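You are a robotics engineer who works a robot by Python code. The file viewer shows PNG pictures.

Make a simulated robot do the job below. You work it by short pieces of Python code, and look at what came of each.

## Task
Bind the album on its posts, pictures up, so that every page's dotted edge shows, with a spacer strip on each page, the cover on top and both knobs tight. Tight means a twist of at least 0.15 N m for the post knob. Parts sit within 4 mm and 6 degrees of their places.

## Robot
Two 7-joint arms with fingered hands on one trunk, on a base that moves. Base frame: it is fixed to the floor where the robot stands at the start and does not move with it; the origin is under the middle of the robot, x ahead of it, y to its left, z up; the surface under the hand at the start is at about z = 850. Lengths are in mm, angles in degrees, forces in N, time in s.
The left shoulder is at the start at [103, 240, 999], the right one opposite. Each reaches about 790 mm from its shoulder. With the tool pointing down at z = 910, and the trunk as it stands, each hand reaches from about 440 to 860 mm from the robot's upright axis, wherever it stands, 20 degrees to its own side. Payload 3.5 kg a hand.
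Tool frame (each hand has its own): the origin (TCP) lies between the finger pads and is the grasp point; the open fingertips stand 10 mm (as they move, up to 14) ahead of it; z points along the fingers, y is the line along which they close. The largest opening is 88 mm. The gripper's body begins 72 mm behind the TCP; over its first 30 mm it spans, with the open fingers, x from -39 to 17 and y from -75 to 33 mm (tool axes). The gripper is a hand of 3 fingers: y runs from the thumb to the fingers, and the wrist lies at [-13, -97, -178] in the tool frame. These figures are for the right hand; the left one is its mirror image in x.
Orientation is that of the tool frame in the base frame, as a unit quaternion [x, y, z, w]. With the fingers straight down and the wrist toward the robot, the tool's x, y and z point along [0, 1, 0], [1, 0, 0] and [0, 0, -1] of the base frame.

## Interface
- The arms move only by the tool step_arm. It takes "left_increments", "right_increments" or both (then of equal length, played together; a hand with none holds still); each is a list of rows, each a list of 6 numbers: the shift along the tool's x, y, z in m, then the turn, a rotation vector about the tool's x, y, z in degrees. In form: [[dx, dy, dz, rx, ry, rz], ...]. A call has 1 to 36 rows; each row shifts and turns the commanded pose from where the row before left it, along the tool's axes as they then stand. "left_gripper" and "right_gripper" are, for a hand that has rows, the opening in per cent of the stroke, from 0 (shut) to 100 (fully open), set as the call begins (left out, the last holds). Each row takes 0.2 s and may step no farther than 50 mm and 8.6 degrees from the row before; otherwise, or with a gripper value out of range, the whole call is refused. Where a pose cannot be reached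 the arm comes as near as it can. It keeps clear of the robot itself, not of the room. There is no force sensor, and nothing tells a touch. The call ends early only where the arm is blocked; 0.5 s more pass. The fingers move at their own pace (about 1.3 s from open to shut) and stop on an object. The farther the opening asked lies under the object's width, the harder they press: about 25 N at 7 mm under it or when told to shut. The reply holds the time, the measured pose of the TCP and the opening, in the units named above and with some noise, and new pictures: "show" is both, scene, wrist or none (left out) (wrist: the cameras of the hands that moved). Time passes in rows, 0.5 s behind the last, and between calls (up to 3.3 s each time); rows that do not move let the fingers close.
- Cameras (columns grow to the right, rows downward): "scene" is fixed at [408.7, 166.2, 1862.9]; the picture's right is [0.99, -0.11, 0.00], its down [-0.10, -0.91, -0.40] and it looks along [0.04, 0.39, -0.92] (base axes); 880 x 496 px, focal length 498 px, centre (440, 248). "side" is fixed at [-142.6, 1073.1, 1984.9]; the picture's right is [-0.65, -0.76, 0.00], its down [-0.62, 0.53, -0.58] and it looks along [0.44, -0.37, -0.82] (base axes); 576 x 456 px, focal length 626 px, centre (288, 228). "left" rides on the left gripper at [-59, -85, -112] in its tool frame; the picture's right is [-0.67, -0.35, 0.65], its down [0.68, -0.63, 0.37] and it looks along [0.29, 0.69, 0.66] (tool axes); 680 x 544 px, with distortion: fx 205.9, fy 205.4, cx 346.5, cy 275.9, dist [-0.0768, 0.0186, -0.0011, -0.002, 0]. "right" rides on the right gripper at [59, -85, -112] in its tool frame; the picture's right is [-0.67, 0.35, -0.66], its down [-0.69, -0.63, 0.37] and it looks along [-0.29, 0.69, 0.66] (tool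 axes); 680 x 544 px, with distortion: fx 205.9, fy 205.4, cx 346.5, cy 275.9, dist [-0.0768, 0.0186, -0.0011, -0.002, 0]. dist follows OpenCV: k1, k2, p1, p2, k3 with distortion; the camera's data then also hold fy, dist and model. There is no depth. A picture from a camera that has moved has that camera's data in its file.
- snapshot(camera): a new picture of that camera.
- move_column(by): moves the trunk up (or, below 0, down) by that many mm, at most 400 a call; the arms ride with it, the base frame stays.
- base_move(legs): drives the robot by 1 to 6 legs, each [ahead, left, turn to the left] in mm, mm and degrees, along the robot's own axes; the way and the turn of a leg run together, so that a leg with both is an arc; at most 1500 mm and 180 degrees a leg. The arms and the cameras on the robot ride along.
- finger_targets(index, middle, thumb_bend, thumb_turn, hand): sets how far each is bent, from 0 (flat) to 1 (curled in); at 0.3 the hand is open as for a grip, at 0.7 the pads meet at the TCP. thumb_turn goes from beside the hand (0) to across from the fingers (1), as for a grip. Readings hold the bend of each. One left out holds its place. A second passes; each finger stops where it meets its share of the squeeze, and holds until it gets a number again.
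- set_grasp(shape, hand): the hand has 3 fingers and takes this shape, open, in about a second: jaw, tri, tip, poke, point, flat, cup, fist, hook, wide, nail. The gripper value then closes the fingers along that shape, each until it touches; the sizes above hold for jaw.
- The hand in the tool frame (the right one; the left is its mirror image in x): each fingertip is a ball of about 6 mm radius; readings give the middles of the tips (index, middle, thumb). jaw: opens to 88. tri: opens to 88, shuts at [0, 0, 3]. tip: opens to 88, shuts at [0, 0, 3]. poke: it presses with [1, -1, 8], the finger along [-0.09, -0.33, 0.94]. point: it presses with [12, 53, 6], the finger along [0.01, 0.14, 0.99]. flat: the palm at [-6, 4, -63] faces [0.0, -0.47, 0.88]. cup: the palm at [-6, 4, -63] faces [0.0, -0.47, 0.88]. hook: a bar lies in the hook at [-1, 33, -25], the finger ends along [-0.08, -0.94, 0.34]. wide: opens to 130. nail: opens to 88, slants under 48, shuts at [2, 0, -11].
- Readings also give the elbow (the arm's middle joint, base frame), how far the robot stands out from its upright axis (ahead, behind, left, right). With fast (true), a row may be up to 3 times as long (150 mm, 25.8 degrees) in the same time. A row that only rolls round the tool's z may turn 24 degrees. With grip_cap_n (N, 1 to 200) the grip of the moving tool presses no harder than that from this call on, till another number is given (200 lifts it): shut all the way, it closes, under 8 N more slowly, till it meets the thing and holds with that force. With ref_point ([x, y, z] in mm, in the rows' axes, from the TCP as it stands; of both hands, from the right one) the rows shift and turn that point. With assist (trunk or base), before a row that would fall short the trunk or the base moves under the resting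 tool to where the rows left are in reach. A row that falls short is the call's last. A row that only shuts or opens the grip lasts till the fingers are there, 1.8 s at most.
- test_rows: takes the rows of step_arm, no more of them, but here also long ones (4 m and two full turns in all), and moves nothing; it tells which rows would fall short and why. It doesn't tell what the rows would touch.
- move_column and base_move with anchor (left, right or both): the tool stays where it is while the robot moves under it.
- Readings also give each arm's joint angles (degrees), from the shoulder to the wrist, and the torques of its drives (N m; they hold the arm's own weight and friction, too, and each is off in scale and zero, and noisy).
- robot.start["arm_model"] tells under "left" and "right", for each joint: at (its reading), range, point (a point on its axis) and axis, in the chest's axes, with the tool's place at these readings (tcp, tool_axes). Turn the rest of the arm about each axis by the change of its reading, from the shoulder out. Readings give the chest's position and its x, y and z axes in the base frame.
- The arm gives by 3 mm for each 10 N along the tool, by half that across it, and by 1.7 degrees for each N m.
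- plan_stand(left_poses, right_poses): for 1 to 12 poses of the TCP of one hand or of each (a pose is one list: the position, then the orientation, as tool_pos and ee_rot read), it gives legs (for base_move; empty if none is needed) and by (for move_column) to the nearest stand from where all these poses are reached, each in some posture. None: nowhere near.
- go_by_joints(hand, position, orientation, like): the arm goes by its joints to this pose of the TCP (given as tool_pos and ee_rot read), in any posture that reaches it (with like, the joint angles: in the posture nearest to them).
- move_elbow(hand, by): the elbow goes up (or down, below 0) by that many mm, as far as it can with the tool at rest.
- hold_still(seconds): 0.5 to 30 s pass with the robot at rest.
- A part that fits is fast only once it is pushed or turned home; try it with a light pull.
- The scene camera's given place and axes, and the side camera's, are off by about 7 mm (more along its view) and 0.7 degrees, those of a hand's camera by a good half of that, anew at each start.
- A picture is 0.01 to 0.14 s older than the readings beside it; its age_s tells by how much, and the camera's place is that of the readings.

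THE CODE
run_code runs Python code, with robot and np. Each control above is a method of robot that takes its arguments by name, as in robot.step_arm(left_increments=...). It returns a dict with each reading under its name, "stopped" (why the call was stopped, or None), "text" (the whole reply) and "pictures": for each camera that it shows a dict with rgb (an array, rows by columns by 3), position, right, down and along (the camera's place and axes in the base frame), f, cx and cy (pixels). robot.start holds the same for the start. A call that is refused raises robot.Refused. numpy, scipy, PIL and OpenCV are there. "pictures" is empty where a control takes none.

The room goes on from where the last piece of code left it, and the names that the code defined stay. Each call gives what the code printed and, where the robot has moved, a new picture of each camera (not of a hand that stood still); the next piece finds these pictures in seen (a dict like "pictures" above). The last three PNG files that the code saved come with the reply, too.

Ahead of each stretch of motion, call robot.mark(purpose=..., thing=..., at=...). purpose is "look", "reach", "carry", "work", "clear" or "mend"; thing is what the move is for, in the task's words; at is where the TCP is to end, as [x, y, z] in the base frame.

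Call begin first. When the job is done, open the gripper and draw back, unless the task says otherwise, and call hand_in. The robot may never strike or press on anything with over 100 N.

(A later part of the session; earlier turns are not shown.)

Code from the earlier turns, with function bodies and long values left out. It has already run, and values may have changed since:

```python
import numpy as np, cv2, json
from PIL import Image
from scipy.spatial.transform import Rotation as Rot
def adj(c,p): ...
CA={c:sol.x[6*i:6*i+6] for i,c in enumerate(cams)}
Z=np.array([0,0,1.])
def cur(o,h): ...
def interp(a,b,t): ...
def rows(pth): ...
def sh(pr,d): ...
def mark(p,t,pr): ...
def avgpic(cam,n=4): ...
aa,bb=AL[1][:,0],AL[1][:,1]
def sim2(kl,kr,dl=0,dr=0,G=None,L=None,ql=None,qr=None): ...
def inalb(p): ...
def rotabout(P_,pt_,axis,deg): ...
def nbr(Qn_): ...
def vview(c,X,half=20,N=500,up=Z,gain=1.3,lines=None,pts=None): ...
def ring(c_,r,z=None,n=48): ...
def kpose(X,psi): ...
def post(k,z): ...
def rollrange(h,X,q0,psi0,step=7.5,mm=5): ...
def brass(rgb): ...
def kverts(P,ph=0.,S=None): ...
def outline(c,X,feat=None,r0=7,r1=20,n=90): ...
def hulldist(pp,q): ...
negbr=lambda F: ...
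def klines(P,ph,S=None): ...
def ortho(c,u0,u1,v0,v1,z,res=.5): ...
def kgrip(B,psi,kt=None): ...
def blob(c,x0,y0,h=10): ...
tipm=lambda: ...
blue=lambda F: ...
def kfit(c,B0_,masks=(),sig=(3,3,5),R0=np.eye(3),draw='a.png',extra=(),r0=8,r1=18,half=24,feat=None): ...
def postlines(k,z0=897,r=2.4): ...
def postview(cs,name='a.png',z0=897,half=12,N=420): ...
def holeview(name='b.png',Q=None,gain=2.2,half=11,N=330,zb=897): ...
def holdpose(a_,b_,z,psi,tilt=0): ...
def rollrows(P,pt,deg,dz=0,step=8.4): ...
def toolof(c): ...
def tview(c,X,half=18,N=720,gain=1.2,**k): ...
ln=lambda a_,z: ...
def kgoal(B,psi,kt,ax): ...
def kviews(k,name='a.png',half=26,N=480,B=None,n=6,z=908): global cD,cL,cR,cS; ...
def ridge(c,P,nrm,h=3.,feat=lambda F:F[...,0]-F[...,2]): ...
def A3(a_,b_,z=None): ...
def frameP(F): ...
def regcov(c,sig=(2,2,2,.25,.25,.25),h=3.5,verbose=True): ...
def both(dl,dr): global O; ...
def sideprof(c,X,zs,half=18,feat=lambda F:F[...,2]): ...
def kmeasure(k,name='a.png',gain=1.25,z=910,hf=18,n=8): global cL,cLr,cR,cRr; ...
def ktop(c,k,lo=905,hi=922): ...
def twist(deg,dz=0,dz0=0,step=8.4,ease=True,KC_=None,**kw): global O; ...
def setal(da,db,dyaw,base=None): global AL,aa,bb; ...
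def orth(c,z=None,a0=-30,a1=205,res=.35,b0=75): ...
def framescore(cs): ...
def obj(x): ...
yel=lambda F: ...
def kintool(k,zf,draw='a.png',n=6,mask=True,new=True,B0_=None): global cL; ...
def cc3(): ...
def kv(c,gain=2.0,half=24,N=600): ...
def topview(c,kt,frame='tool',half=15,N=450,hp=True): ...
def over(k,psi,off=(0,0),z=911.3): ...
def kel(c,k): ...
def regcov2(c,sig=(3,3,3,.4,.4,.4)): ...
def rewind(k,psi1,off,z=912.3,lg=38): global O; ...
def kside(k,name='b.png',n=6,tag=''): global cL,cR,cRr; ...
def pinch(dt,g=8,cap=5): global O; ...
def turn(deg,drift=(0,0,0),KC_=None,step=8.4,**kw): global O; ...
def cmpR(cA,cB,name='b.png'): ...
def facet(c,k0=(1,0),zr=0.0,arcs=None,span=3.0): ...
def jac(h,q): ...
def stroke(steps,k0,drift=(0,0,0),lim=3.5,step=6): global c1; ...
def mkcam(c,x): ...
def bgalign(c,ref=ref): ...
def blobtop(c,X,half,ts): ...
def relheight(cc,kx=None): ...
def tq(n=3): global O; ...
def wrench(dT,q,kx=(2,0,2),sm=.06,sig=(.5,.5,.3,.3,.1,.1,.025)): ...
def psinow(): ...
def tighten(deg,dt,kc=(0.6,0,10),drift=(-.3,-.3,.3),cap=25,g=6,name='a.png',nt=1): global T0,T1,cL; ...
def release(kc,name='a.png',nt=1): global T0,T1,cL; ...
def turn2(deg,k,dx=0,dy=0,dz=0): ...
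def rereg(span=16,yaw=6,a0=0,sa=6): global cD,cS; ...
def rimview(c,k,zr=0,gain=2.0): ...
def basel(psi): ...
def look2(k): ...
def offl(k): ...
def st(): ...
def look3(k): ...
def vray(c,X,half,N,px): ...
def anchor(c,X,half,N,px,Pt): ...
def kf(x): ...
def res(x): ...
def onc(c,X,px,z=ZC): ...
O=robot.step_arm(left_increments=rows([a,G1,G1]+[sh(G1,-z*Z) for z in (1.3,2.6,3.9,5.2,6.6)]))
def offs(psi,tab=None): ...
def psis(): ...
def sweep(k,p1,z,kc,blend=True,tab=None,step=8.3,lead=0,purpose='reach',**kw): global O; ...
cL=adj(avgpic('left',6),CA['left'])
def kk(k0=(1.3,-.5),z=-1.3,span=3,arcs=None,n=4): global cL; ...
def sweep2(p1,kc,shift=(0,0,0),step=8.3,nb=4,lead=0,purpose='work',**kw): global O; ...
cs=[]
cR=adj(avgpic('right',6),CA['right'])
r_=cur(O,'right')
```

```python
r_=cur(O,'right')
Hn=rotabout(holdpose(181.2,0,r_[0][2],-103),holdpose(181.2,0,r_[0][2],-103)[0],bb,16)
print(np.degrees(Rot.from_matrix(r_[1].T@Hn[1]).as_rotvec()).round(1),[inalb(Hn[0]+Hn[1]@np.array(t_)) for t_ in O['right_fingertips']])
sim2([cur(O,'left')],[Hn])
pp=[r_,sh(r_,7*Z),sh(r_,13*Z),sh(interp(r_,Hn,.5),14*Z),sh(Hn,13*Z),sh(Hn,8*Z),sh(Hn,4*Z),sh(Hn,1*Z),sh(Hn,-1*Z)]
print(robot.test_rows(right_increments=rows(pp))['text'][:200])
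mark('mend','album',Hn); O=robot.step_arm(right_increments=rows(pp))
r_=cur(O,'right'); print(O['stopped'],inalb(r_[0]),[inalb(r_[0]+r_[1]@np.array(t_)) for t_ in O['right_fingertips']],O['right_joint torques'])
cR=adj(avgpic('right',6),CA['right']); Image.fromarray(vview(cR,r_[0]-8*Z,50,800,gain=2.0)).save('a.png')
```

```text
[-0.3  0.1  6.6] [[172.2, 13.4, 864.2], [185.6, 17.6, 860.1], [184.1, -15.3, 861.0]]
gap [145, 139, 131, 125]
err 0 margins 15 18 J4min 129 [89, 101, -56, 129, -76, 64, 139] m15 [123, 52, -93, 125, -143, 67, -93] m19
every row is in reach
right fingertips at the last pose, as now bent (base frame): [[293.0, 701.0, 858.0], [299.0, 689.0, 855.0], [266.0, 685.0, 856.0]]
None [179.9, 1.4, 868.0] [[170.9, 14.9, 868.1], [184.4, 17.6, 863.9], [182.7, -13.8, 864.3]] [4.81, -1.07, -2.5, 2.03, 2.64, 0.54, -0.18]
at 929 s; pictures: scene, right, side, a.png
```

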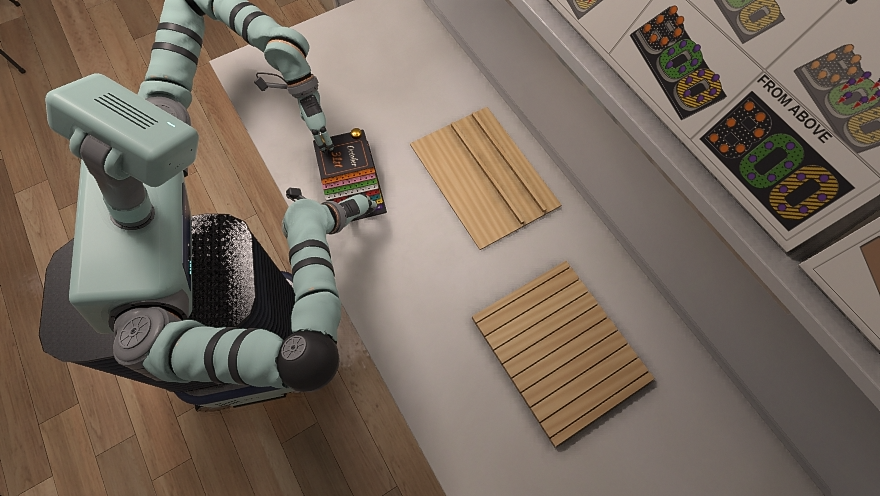

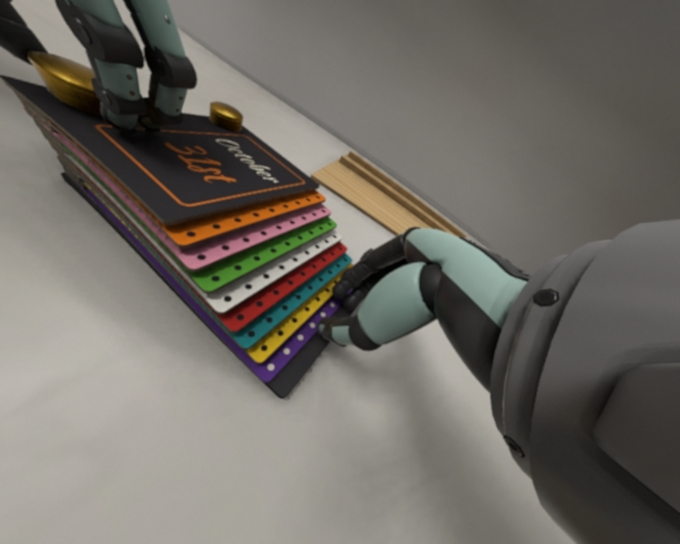

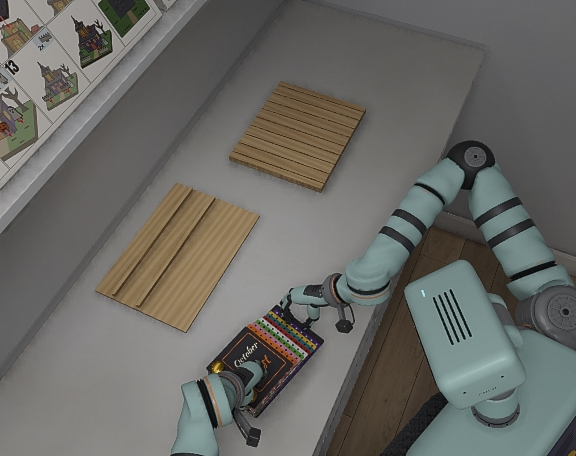

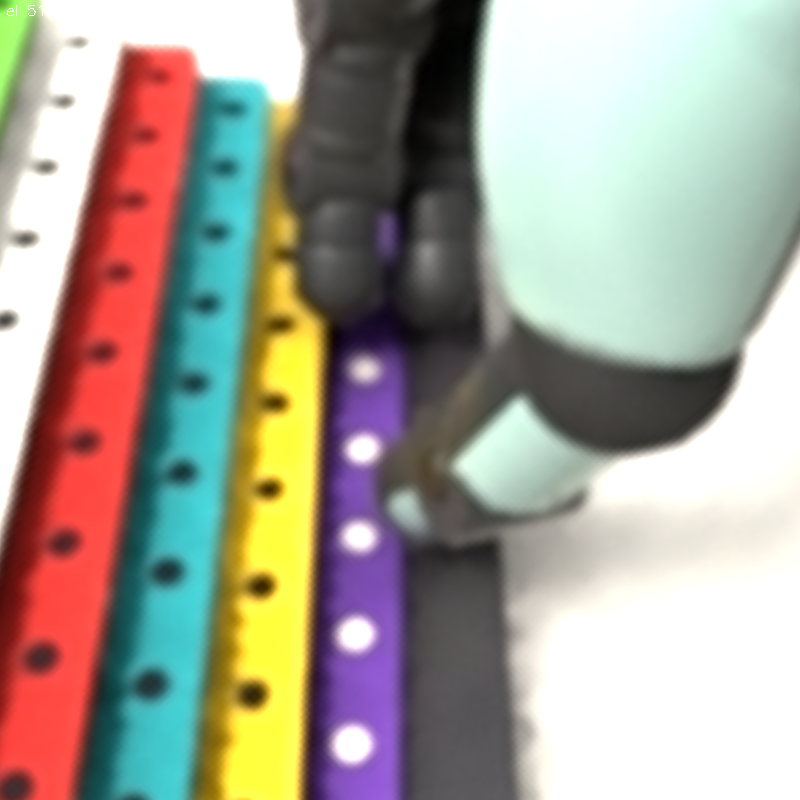

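```python
cs=[]; k=kk((1.6,-1),span=4,arcs=[(60,260),(-20,30)])
pinch((k[0]-1.2,k[1]+0.8,0.8),g=8,cap=3); k=kk()
c3=cc3()[0]
if abs(c3[0]-1.0)<3:
    sweep2(100,(k+c3)/2); k=kk(k); c3=cc3()[0]
    if abs(c3[0]-1.0)<3.5: sweep2(208,(k+c3)/2); k=kk(k)
Image.fromarray(np.hstack([kv(c,half=20,N=450,gain=1.4) for c in cs])).save('a.png')
```

```text
facet 24.8 strength 0.0158 centre 2.2,-1.0 R 12.6
  album phase 10.8
t 931.3 [4.8, -40.8, 912.0] [[-5.1, 14.1, 3.8], [8.6, 13.6, 4.2], [-0.1, -20.2, 3.2]] 12.2 (array([ 1.2, -2.5]), np.float64(17.7))
  facet 25.4 strength 0.0132 centre 2.5,-0.7 R 12.6
  album phase 11.4
t 934.7 None psi 99.5 tcp [-1.1, -39.1, 910.8] [[-5.1, 14.1, 3.8], [8.3, 14.7, 3.8], [-2.2, -18.1, 3.9]] (array([ 2.3, -1.5]), np.float64(17.2)) [0.72, 0.57, 0.0]
  facet 19.0 strength 0.0196 centre 3.1,0.3 R 12.3
  album phase 28.5
t 938.1 None psi 208.3 tcp [3.3, -37.4, 911.2] [[-4.6, 14.7, 5.4], [9.1, 16.5, 4.0], [-1.9, -17.0, 3.6]] (array([ 4.4, -0.5]), np.float64(17.6)) [-0.13, 0.07, 0.09]
  facet 16.4 strength 0.0157 centre 4.1,0.5 R 12.3
  album phase 14.8
at 939 s; pictures: scene, left, side, a.png
```

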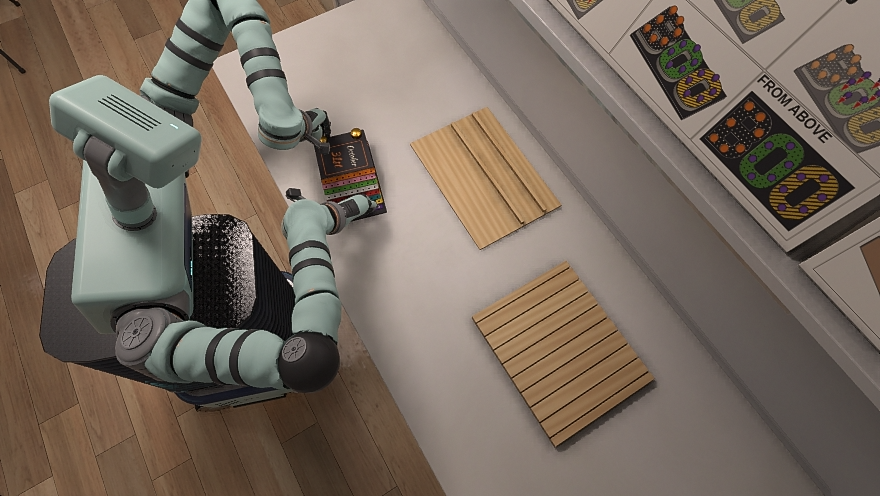

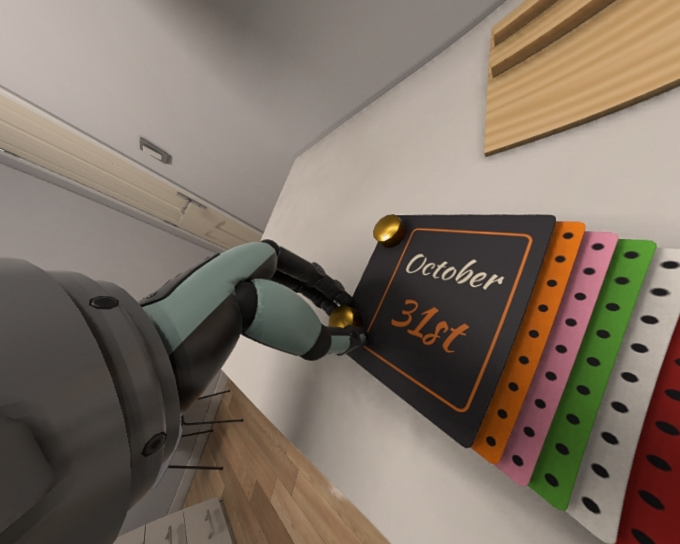

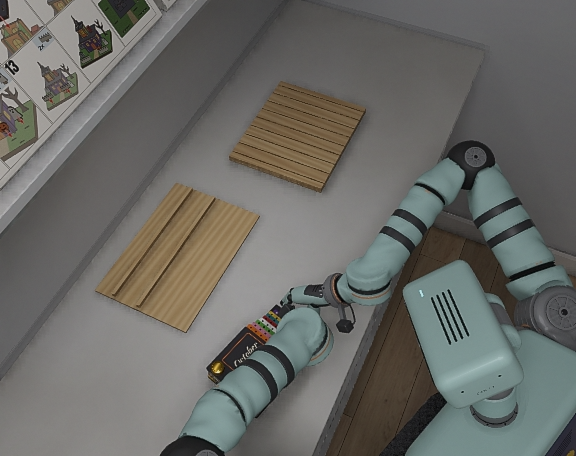

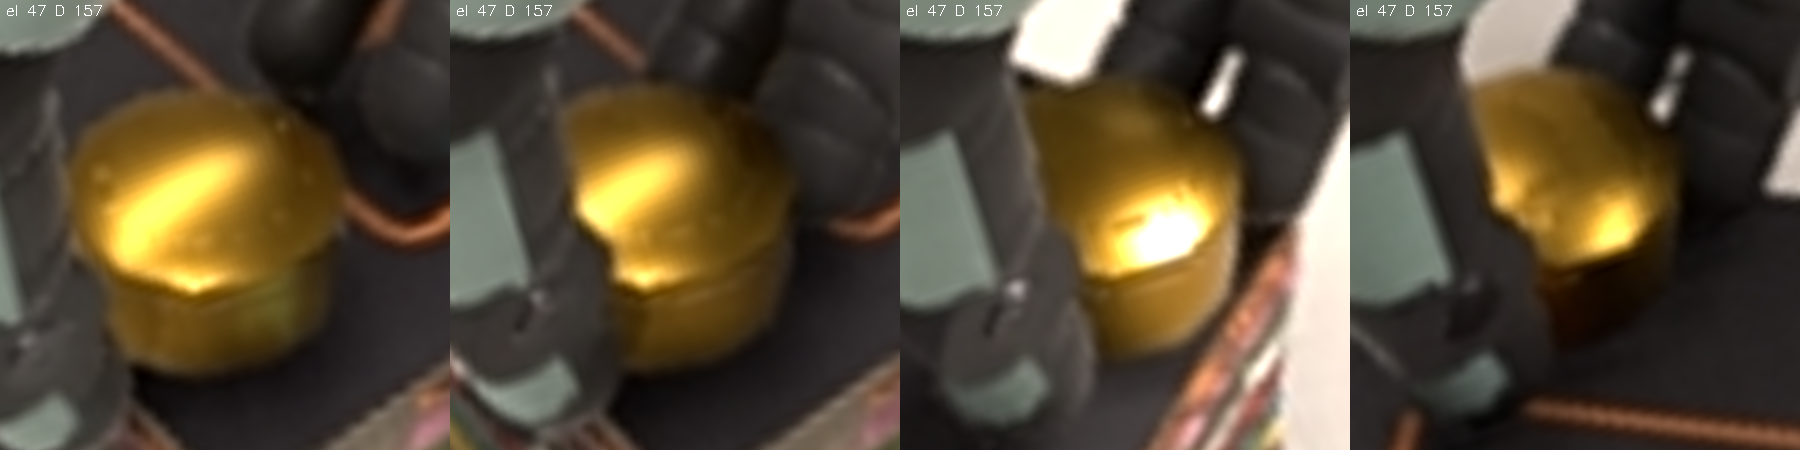

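```python
def cycle(k,cap=3,x0=0.7,dz=0.,mid=False):
    z=cur(O,'left')[0][2]
    sweep2(-15,k,shift=(k[0]-x0,k[1]+0.6,0),lead=2,purpose='reach',left_gripper=38)
    k=kk((x0,-.6),span=5,arcs=[(60,260),(-20,30)]); d=np.array([k[0]-x0,k[1]+0.8,dz]); d[:2]*=(np.abs(d[:2])>.7)
    if np.abs(d[:2]).max()>4.5: print('far off'); return k
    pinch(d,g=8,cap=cap); k=kk(); c3=cc3()[0]
    if abs((c3[0]+k[0])/2-x0)>3: print('off centre'); return k
    if mid:
        sweep2(100,(k+c3)/2); k=kk(k); c3=cc3()[0]
        if abs((c3[0]+k[0])/2-x0)>4: print('off centre'); return k
    sweep2(208,(k+c3)/2); k=kk(cc3()[0],span=4); return (k+cc3()[0])/2
cs=[]; k=cycle((k+cc3()[0])/2)
Image.fromarray(np.hstack([kv(c,half=20,N=450,gain=1.4) for c in cs])).save('a.png')
```

```text
t 945.7 None psi -15.0 tcp [1.7, -41.1, 910.9] [[-5.3, 22.2, 2.8], [8.8, 23.1, 2.6], [0.8, -22.9, 2.3]] (array([3.2, 0.4]), np.float64(23.4)) [0.21, -0.17, 0.05]
  facet 28.2 strength 0.0137 centre 1.1,0.6 R 12.6
  album phase 13.2
t 947.7 [3.6, -40.9, 912.5] [[-5.2, 14.2, 3.6], [9.5, 13.8, 4.9], [0.4, -19.5, 3.2]] 13.6 (array([ 1.7, -2. ]), np.float64(17.6))
  facet 0.4 strength 0.0179 centre 1.5,-1.1 R 12.6
  album phase 15.6
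t 953.6 None psi 208.0 tcp [0.3, -37.7, 911.0] [[-4.7, 13.5, 3.4], [9.5, 13.8, 4.9], [-2.1, -19.1, 3.5]] (array([ 2.7, -2.3]), np.float64(17.5)) [-0.22, 0.14, 0.09]
  facet 0.2 strength 0.0052 centre 2.3,-0.9 R 12.3
  album phase 28.2
at 954 s; pictures: scene, side, a.png
```

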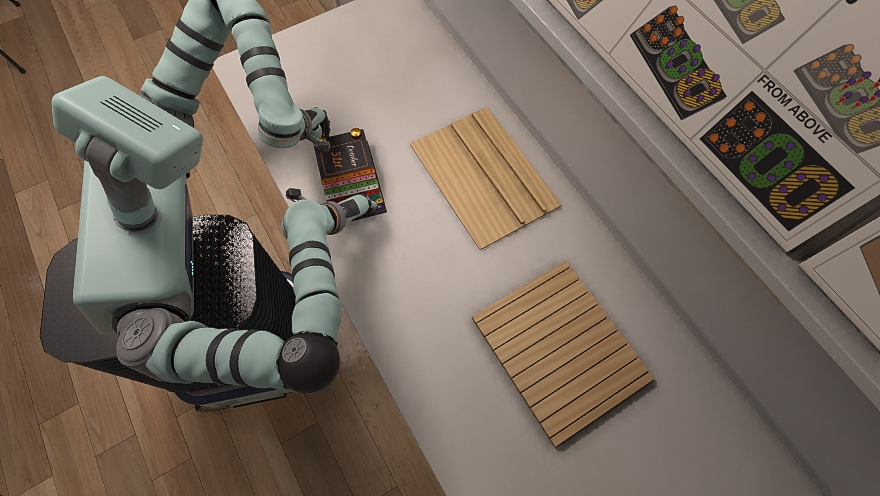

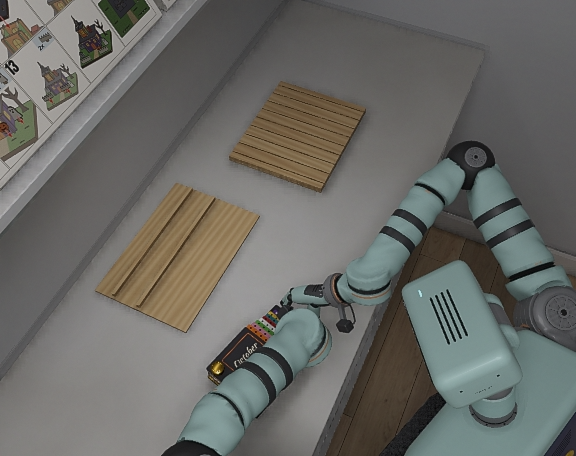

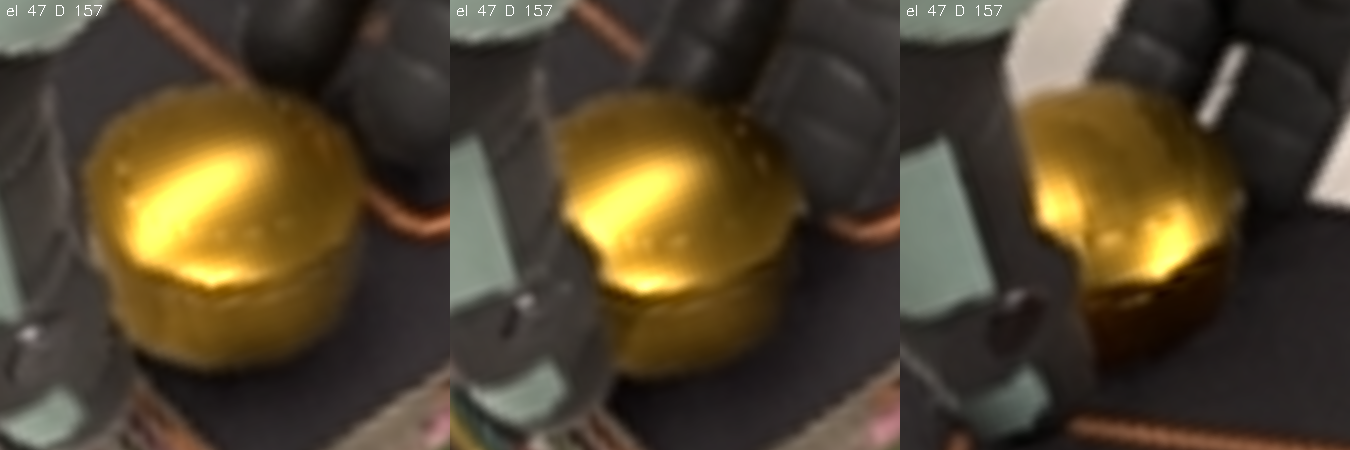

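```python
cs=[]; k=cycle(k,mid=True)
Image.fromarray(np.hstack([kv(c,half=20,N=450,gain=1.4) for c in cs])).save('a.png')
```

```text
t 960.7 None psi -15.0 tcp [2.4, -41.9, 910.5] [[-5.1, 22.4, 4.4], [8.9, 23.2, 2.5], [-0.7, -23.0, 2.1]] (array([3.2, 0.3]), np.float64(23.6)) [0.18, -0.23, 0.06]
  facet 10.3 strength 0.0066 centre 1.5,0.6 R 12.6
  album phase 25.3
t 963.0 [3.3, -40.9, 911.4] [[-4.4, 13.5, 3.4], [9.1, 12.5, 3.6], [0.4, -19.4, 4.1]] 12.5 (array([ 1.2, -2.5]), np.float64(16.9))
  facet 11.3 strength 0.0165 centre 0.7,-1.1 R 12.6
  album phase 26.4
t 966.5 None psi 99.5 tcp [-0.3, -41.3, 910.9] [[-5.1, 15.1, 3.4], [10.0, 13.5, 4.2], [0.2, -18.9, 3.7]] (array([ 0.8, -1.4]), np.float64(17.5)) [0.25, 0.42, 0.16]
  facet 29.3 strength 0.0054 centre 0.7,-0.7 R 12.6
  album phase 8.9
t 969.9 None psi 208.2 tcp [0.1, -38.9, 910.8] [[-4.9, 15.1, 5.2], [10.0, 13.5, 4.2], [-1.5, -17.8, 3.8]] (array([ 0.9, -0.9]), np.float64(17.0)) [-0.26, -0.46, 0.01]
  facet 27.4 strength 0.0041 centre -0.9,-0.1 R 12.3
  album phase 25.6
at 970 s; pictures: scene, side, a.png
```

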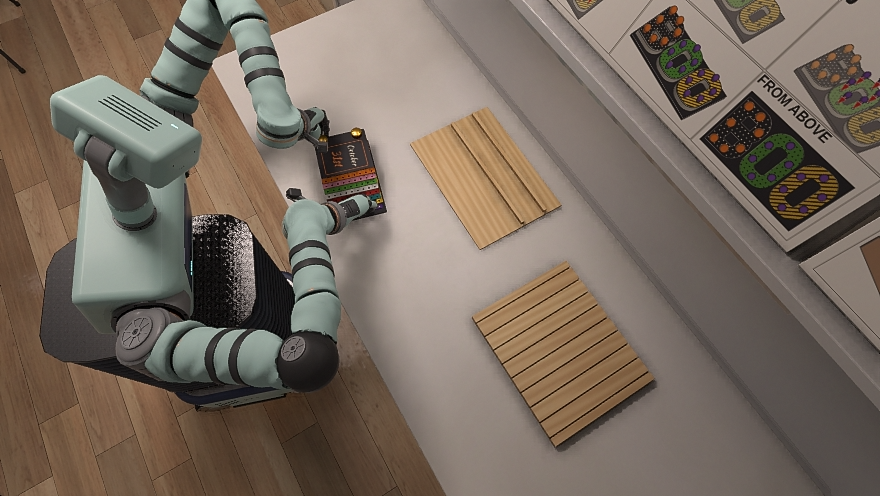

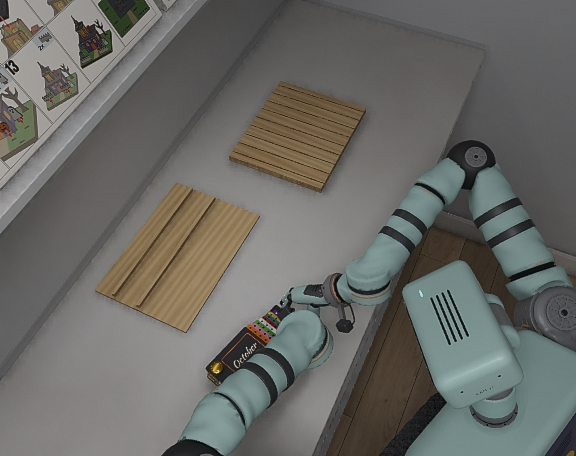

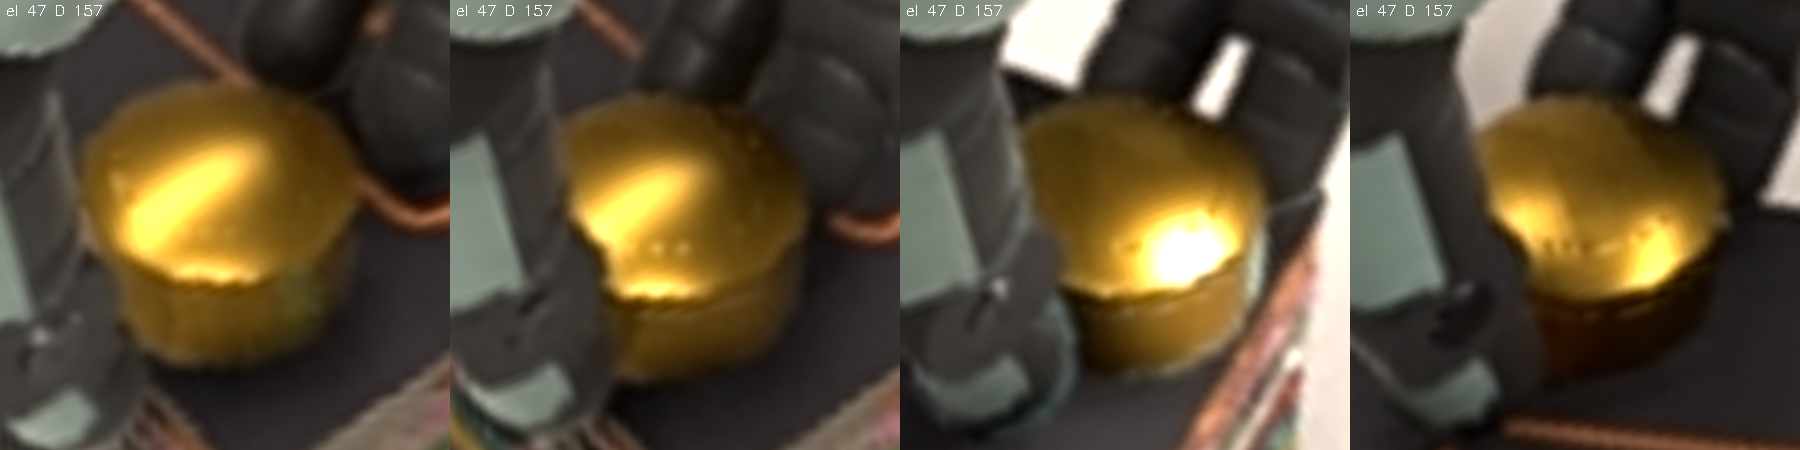

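```python
cs=[]; k=cycle(k,cap=5,mid=True)
Image.fromarray(np.hstack([kv(c,half=20,N=450,gain=1.4) for c in cs])).save('a.png')
```

```text
t 976.9 None psi -15.0 tcp [0.6, -41.0, 912.7] [[-4.8, 22.1, 3.2], [8.9, 22.6, 2.8], [-0.2, -22.4, 1.6]] (array([2.9, 0.4]), np.float64(23.0)) [0.09, -0.3, 0.11]
  facet 9.5 strength 0.0082 centre 0.7,-0.6 R 12.6
  album phase 24.5
t 979.0 [1.2, -40.1, 911.9] [[-4.8, 14.9, 4.0], [10.1, 13.4, 4.2], [0.8, -18.7, 4.0]] 13.8 (array([ 1.1, -1.4]), np.float64(17.3))
  facet 9.3 strength 0.0176 centre 1.1,-1.3 R 12.6
  album phase 24.3
t 982.5 None psi 100.2 tcp [-2.0, -41.4, 911.9] [[-5.3, 15.1, 4.2], [10.1, 13.4, 4.2], [-0.6, -19.3, 3.8]] (array([ 0.6, -1.6]), np.float64(17.7)) [0.17, 0.32, 0.13]
  facet 11.4 strength 0.0083 centre 1.7,-1.1 R 12.6
  album phase 21.6
t 985.6 None psi 207.8 tcp [-2.0, -37.4, 910.9] [[-5.8, 14.0, 3.7], [10.1, 13.4, 4.2], [-3.2, -18.4, 3.9]] (array([ 1.6, -1.7]), np.float64(17.4)) [-0.24, 0.37, 0.04]
  facet 21.4 strength 0.0066 centre 1.0,-1.9 R 12.3
  album phase 19.1
at 986 s; pictures: scene, side, a.png
```

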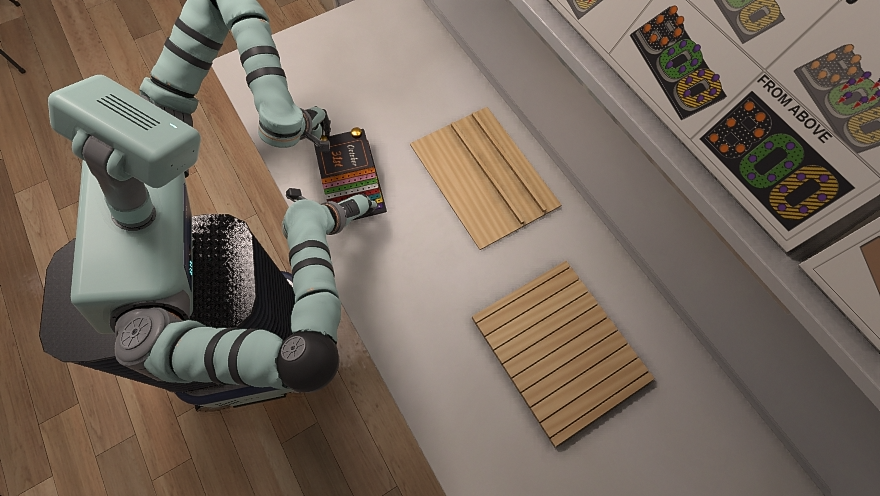

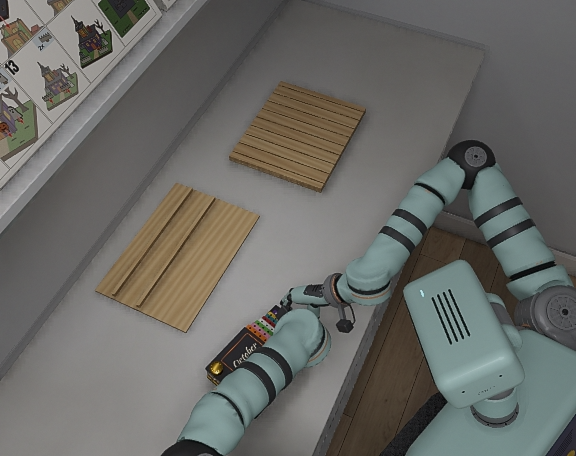

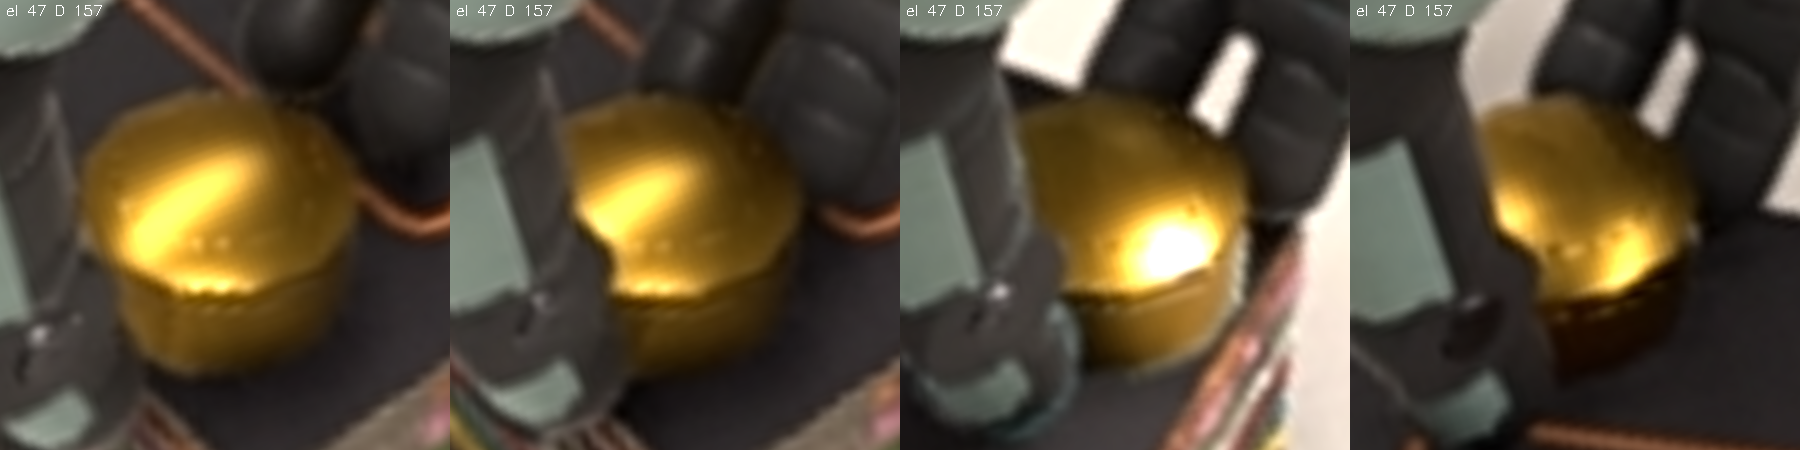

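```python
cs=[]; x0=0.7
sweep2(-15,k,shift=(k[0]-x0,k[1]+0.6,0),lead=2,purpose='reach',left_gripper=38)
k=kk((x0,-.6),span=5,arcs=[(60,260),(-20,30)]); d=np.array([k[0]-x0,k[1]+0.8,0]); d[:2]*=(np.abs(d[:2])>.7)
pinch(d,g=8,cap=5); k=kk(); c3=cc3()[0]
sweep2(30,(k+c3)/2); k=kk(k); c3=cc3()[0]
Image.fromarray(np.hstack([kv(c,half=20,N=450,gain=1.4) for c in cs])).save('a.png')
```

```text
t 992.8 None psi -14.7 tcp [-0.8, -40.2, 911.2] [[-5.4, 23.0, 2.5], [8.7, 22.3, 2.4], [0.2, -24.2, 2.8]] (array([ 0.5, -0.2]), np.float64(24.0)) [0.19, -0.18, 0.06]
  facet 9.9 strength 0.0071 centre -0.1,-0.6 R 12.6
  album phase 25.2
t 994.9 [0.1, -41.1, 911.7] [[-6.5, 14.6, 4.6], [9.5, 15.2, 3.0], [0.2, -19.2, 2.5]] 17.2 (array([ 2.1, -1.3]), np.float64(18.0))
  facet 10.5 strength 0.0193 centre 1.1,-0.9 R 12.6
  album phase 25.8
t 996.8 None psi 29.7 tcp [-0.5, -41.9, 911.7] [[-6.5, 14.6, 4.6], [9.5, 15.2, 3.0], [-1.3, -17.9, 3.6]] (array([ 2.1, -0.7]), np.float64(17.5)) [0.76, -0.21, 0.1]
  facet 5.0 strength 0.0095 centre 1.7,-0.7 R 12.3
  album phase 4.7
at 997 s; pictures: scene, left, side, a.png
```

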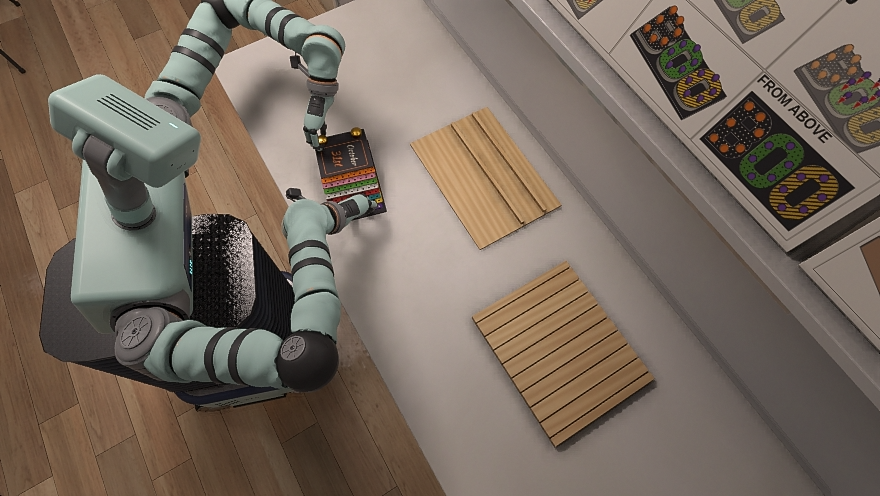

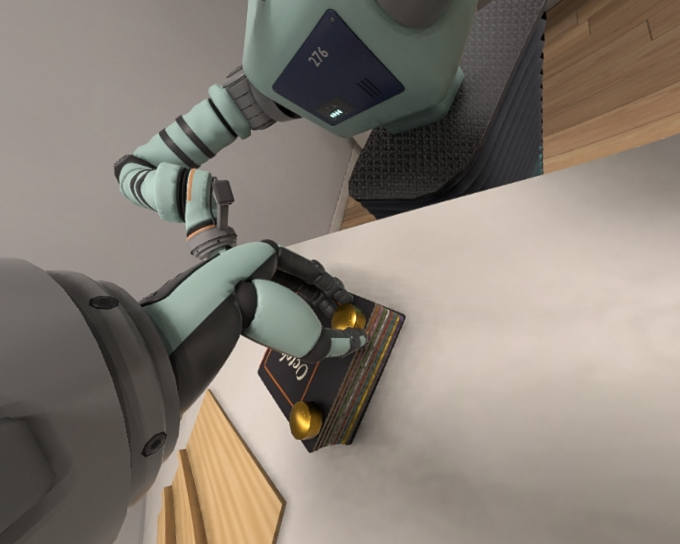

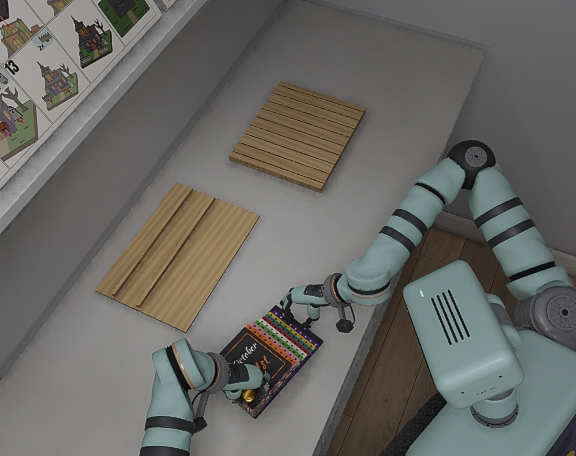

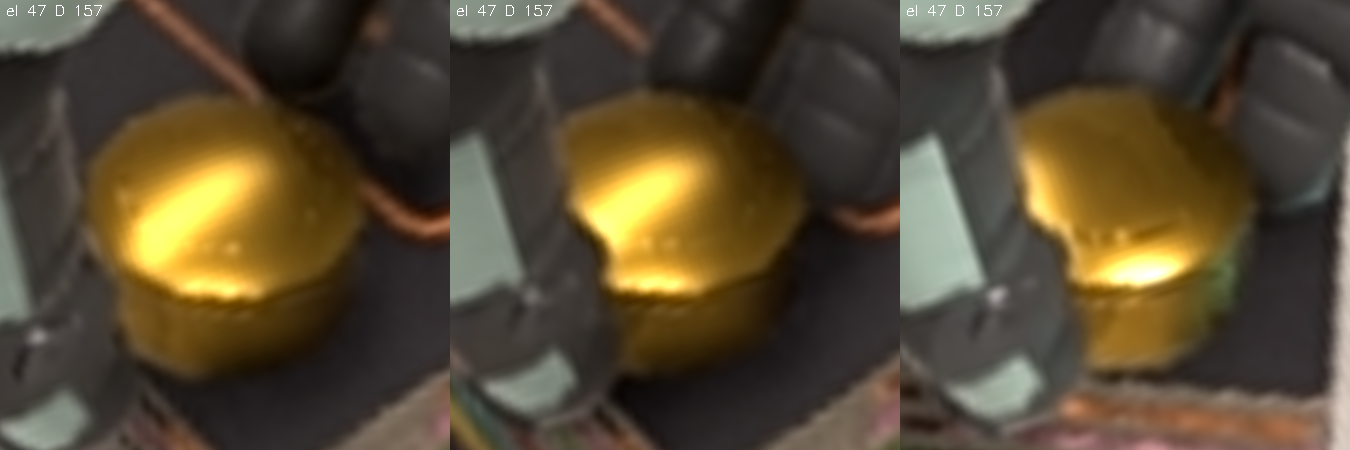

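```python
cs=[]
for p in (75,120,165,208):
    sweep2(p,(k+c3)/2); k=kk(k); c3=cc3()[0]
    if abs((c3[0]+k[0])/2-1)>3.5 or O['left_fingertips'][2][0]<-4.5: break
Image.fromarray(np.hstack([kv(c,half=20,N=450,gain=1.4) for c in cs])).save('a.png')
```

```text
t 998.5 None psi 74.7 tcp [-2.2, -39.4, 911.4] [[-6.5, 14.6, 4.6], [9.8, 15.6, 3.1], [-1.3, -17.9, 3.6]] (array([ 2.6, -0.6]), np.float64(17.7)) [0.74, 0.41, 0.0]
  facet 29.5 strength 0.0127 centre 1.9,-0.7 R 12.3
  album phase 14.2
t 1000.7 None psi 120.3 tcp [-2.4, -39.0, 911.0] [[-6.5, 14.6, 4.6], [10.2, 16.1, 4.0], [-1.0, -17.6, 3.2]] (array([ 3.3, -0.3]), np.float64(17.8)) [0.36, 0.54, 0.1]
  facet 22.7 strength 0.0029 centre 2.5,-0.7 R 12.3
  album phase 23.0
t 1003.0 None psi 164.8 tcp [-1.3, -38.4, 911.5] [[-6.5, 14.6, 4.6], [10.2, 16.1, 4.0], [-2.1, -17.4, 3.3]] (array([ 3.3, -0.4]), np.float64(17.9)) [0.08, 0.02, 0.04]
  facet 24.6 strength 0.0147 centre 2.3,-1.1 R 12.3
  album phase 9.4
t 1004.9 None psi 208.0 tcp [0.7, -36.7, 910.7] [[-6.5, 14.6, 4.6], [10.3, 17.4, 4.0], [-2.1, -17.4, 3.3]] (array([ 4.6, -0.2]), np.float64(18.5)) [-0.16, 0.14, 0.05]
  facet 23.2 strength 0.0094 centre 3.1,-0.7 R 12.3
  album phase 21.1
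at 1005 s; pictures: scene, left, side, a.png
```

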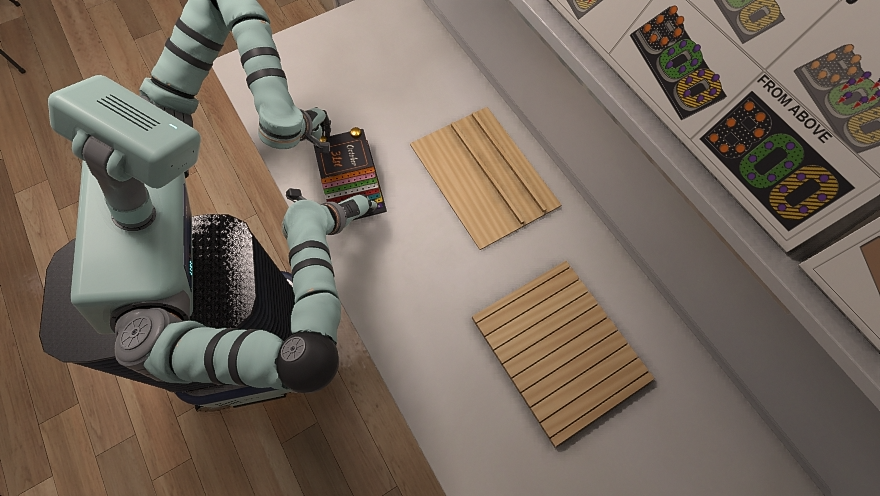

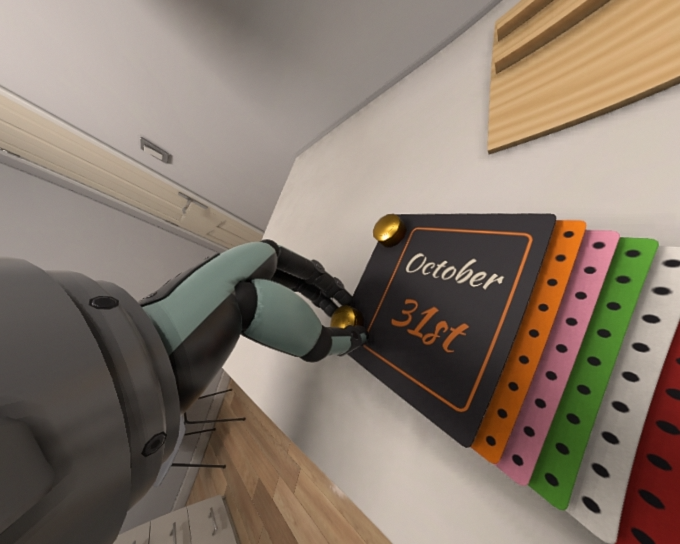

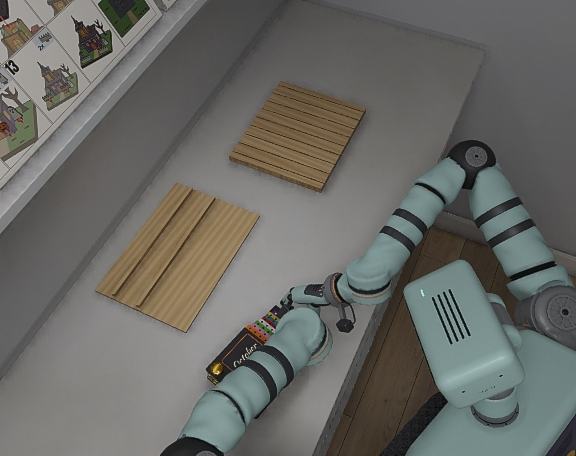

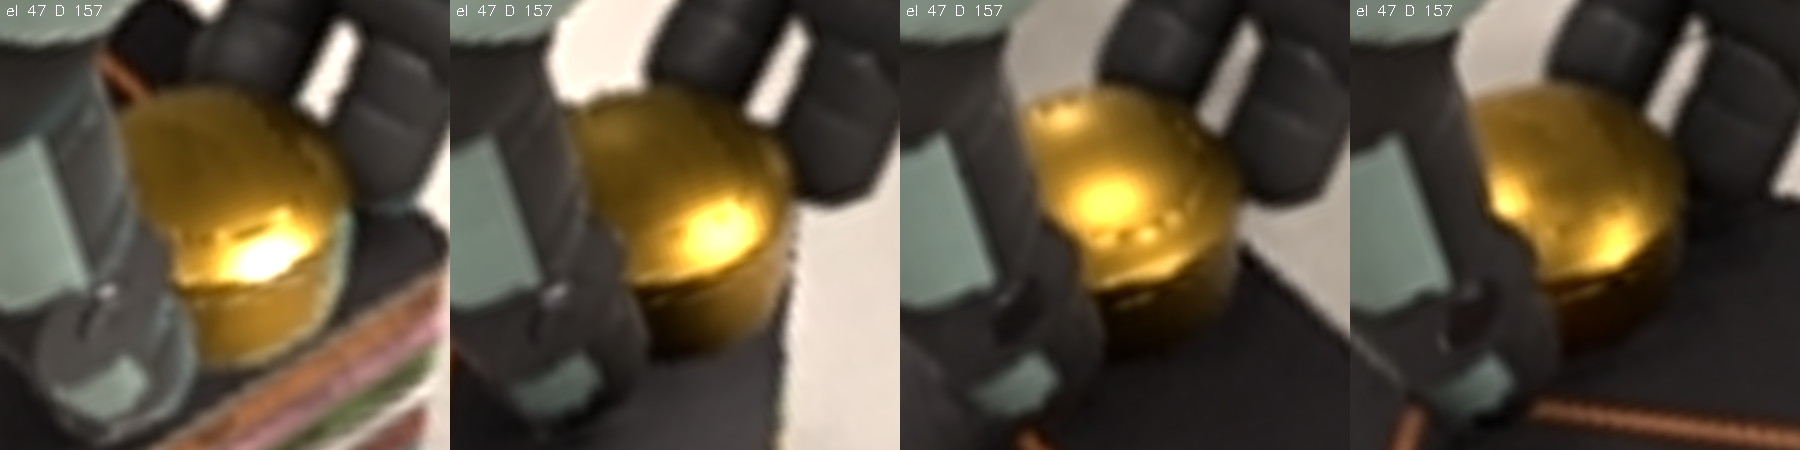

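```python
def cyc2(k,cap=5,x0=0.5,stops=(30,75,120,165,208),dz=0):
    global c3
    sweep2(-15,k,shift=(k[0]-x0,k[1]+0.6,0),lead=2,purpose='reach',left_gripper=38)
    k=kk((x0,-.6),span=5,arcs=[(60,260),(-20,30)]); d=np.array([k[0]-x0,k[1]+0.8,dz]); d[:2]*=(np.abs(d[:2])>.7)
    if np.abs(d[:2]).max()>4.5: print('far off'); return k
    pinch(d,g=8,cap=cap); k=kk(); c3=cc3()[0]
    for p in stops:
        if abs((c3[0]+k[0])/2-1)>3.5 or O['left_fingertips'][2][0]<-4.0: print('halt'); break
        sweep2(p,(k+c3)/2); k=kk(k); c3=cc3()[0]
    return (k+c3)/2
cs=[]; k=cyc2((k+c3)/2,stops=(30,75,120))
Image.fromarray(np.hstack([kv(c,half=20,N=380,gain=1.4) for c in cs])).save('a.png')
```

```text
t 1012.1 None psi -15.0 tcp [-0.4, -41.8, 911.7] [[-5.1, 21.4, 3.2], [9.4, 21.8, 3.8], [-1.8, -23.0, 3.1]] (array([ 2.8, -0.3]), np.float64(23.1)) [0.14, -0.23, 0.09]
  facet 5.4 strength 0.0116 centre 0.3,-1.0 R 12.3
  album phase 20.4
t 1014.0 [0.5, -40.8, 911.9] [[-5.1, 14.9, 4.7], [9.2, 14.1, 3.7], [-0.3, -19.4, 3.3]] 13.7 (array([ 1.1, -1.7]), np.float64(17.7))
  facet 11.2 strength 0.0079 centre -0.1,-1.5 R 12.3
  album phase 26.3
t 1015.9 None psi 30.0 tcp [-0.2, -42.9, 911.1] [[-4.8, 15.2, 5.5], [10.0, 13.5, 5.0], [-0.6, -18.6, 3.5]] (array([ 0.8, -1.3]), np.float64(17.4)) [0.01, 0.04, 0.07]
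  facet 14.1 strength 0.0069 centre -0.1,-2.7 R 12.3
  album phase 14.0
t 1017.7 None psi 75.1 tcp [-2.3, -44.5, 913.2] [[-4.4, 13.2, 3.7], [9.9, 13.5, 4.8], [-5.0, -19.0, 3.2]] (array([ 3.1, -3. ]), np.float64(17.9)) [-0.62, -1.2, -0.16]
  facet 21.2 strength 0.0170 centre 0.1,-5.7 R 12.3
  album phase 6.3
halt
at 1018 s; pictures: scene, right, left, side, a.png
```

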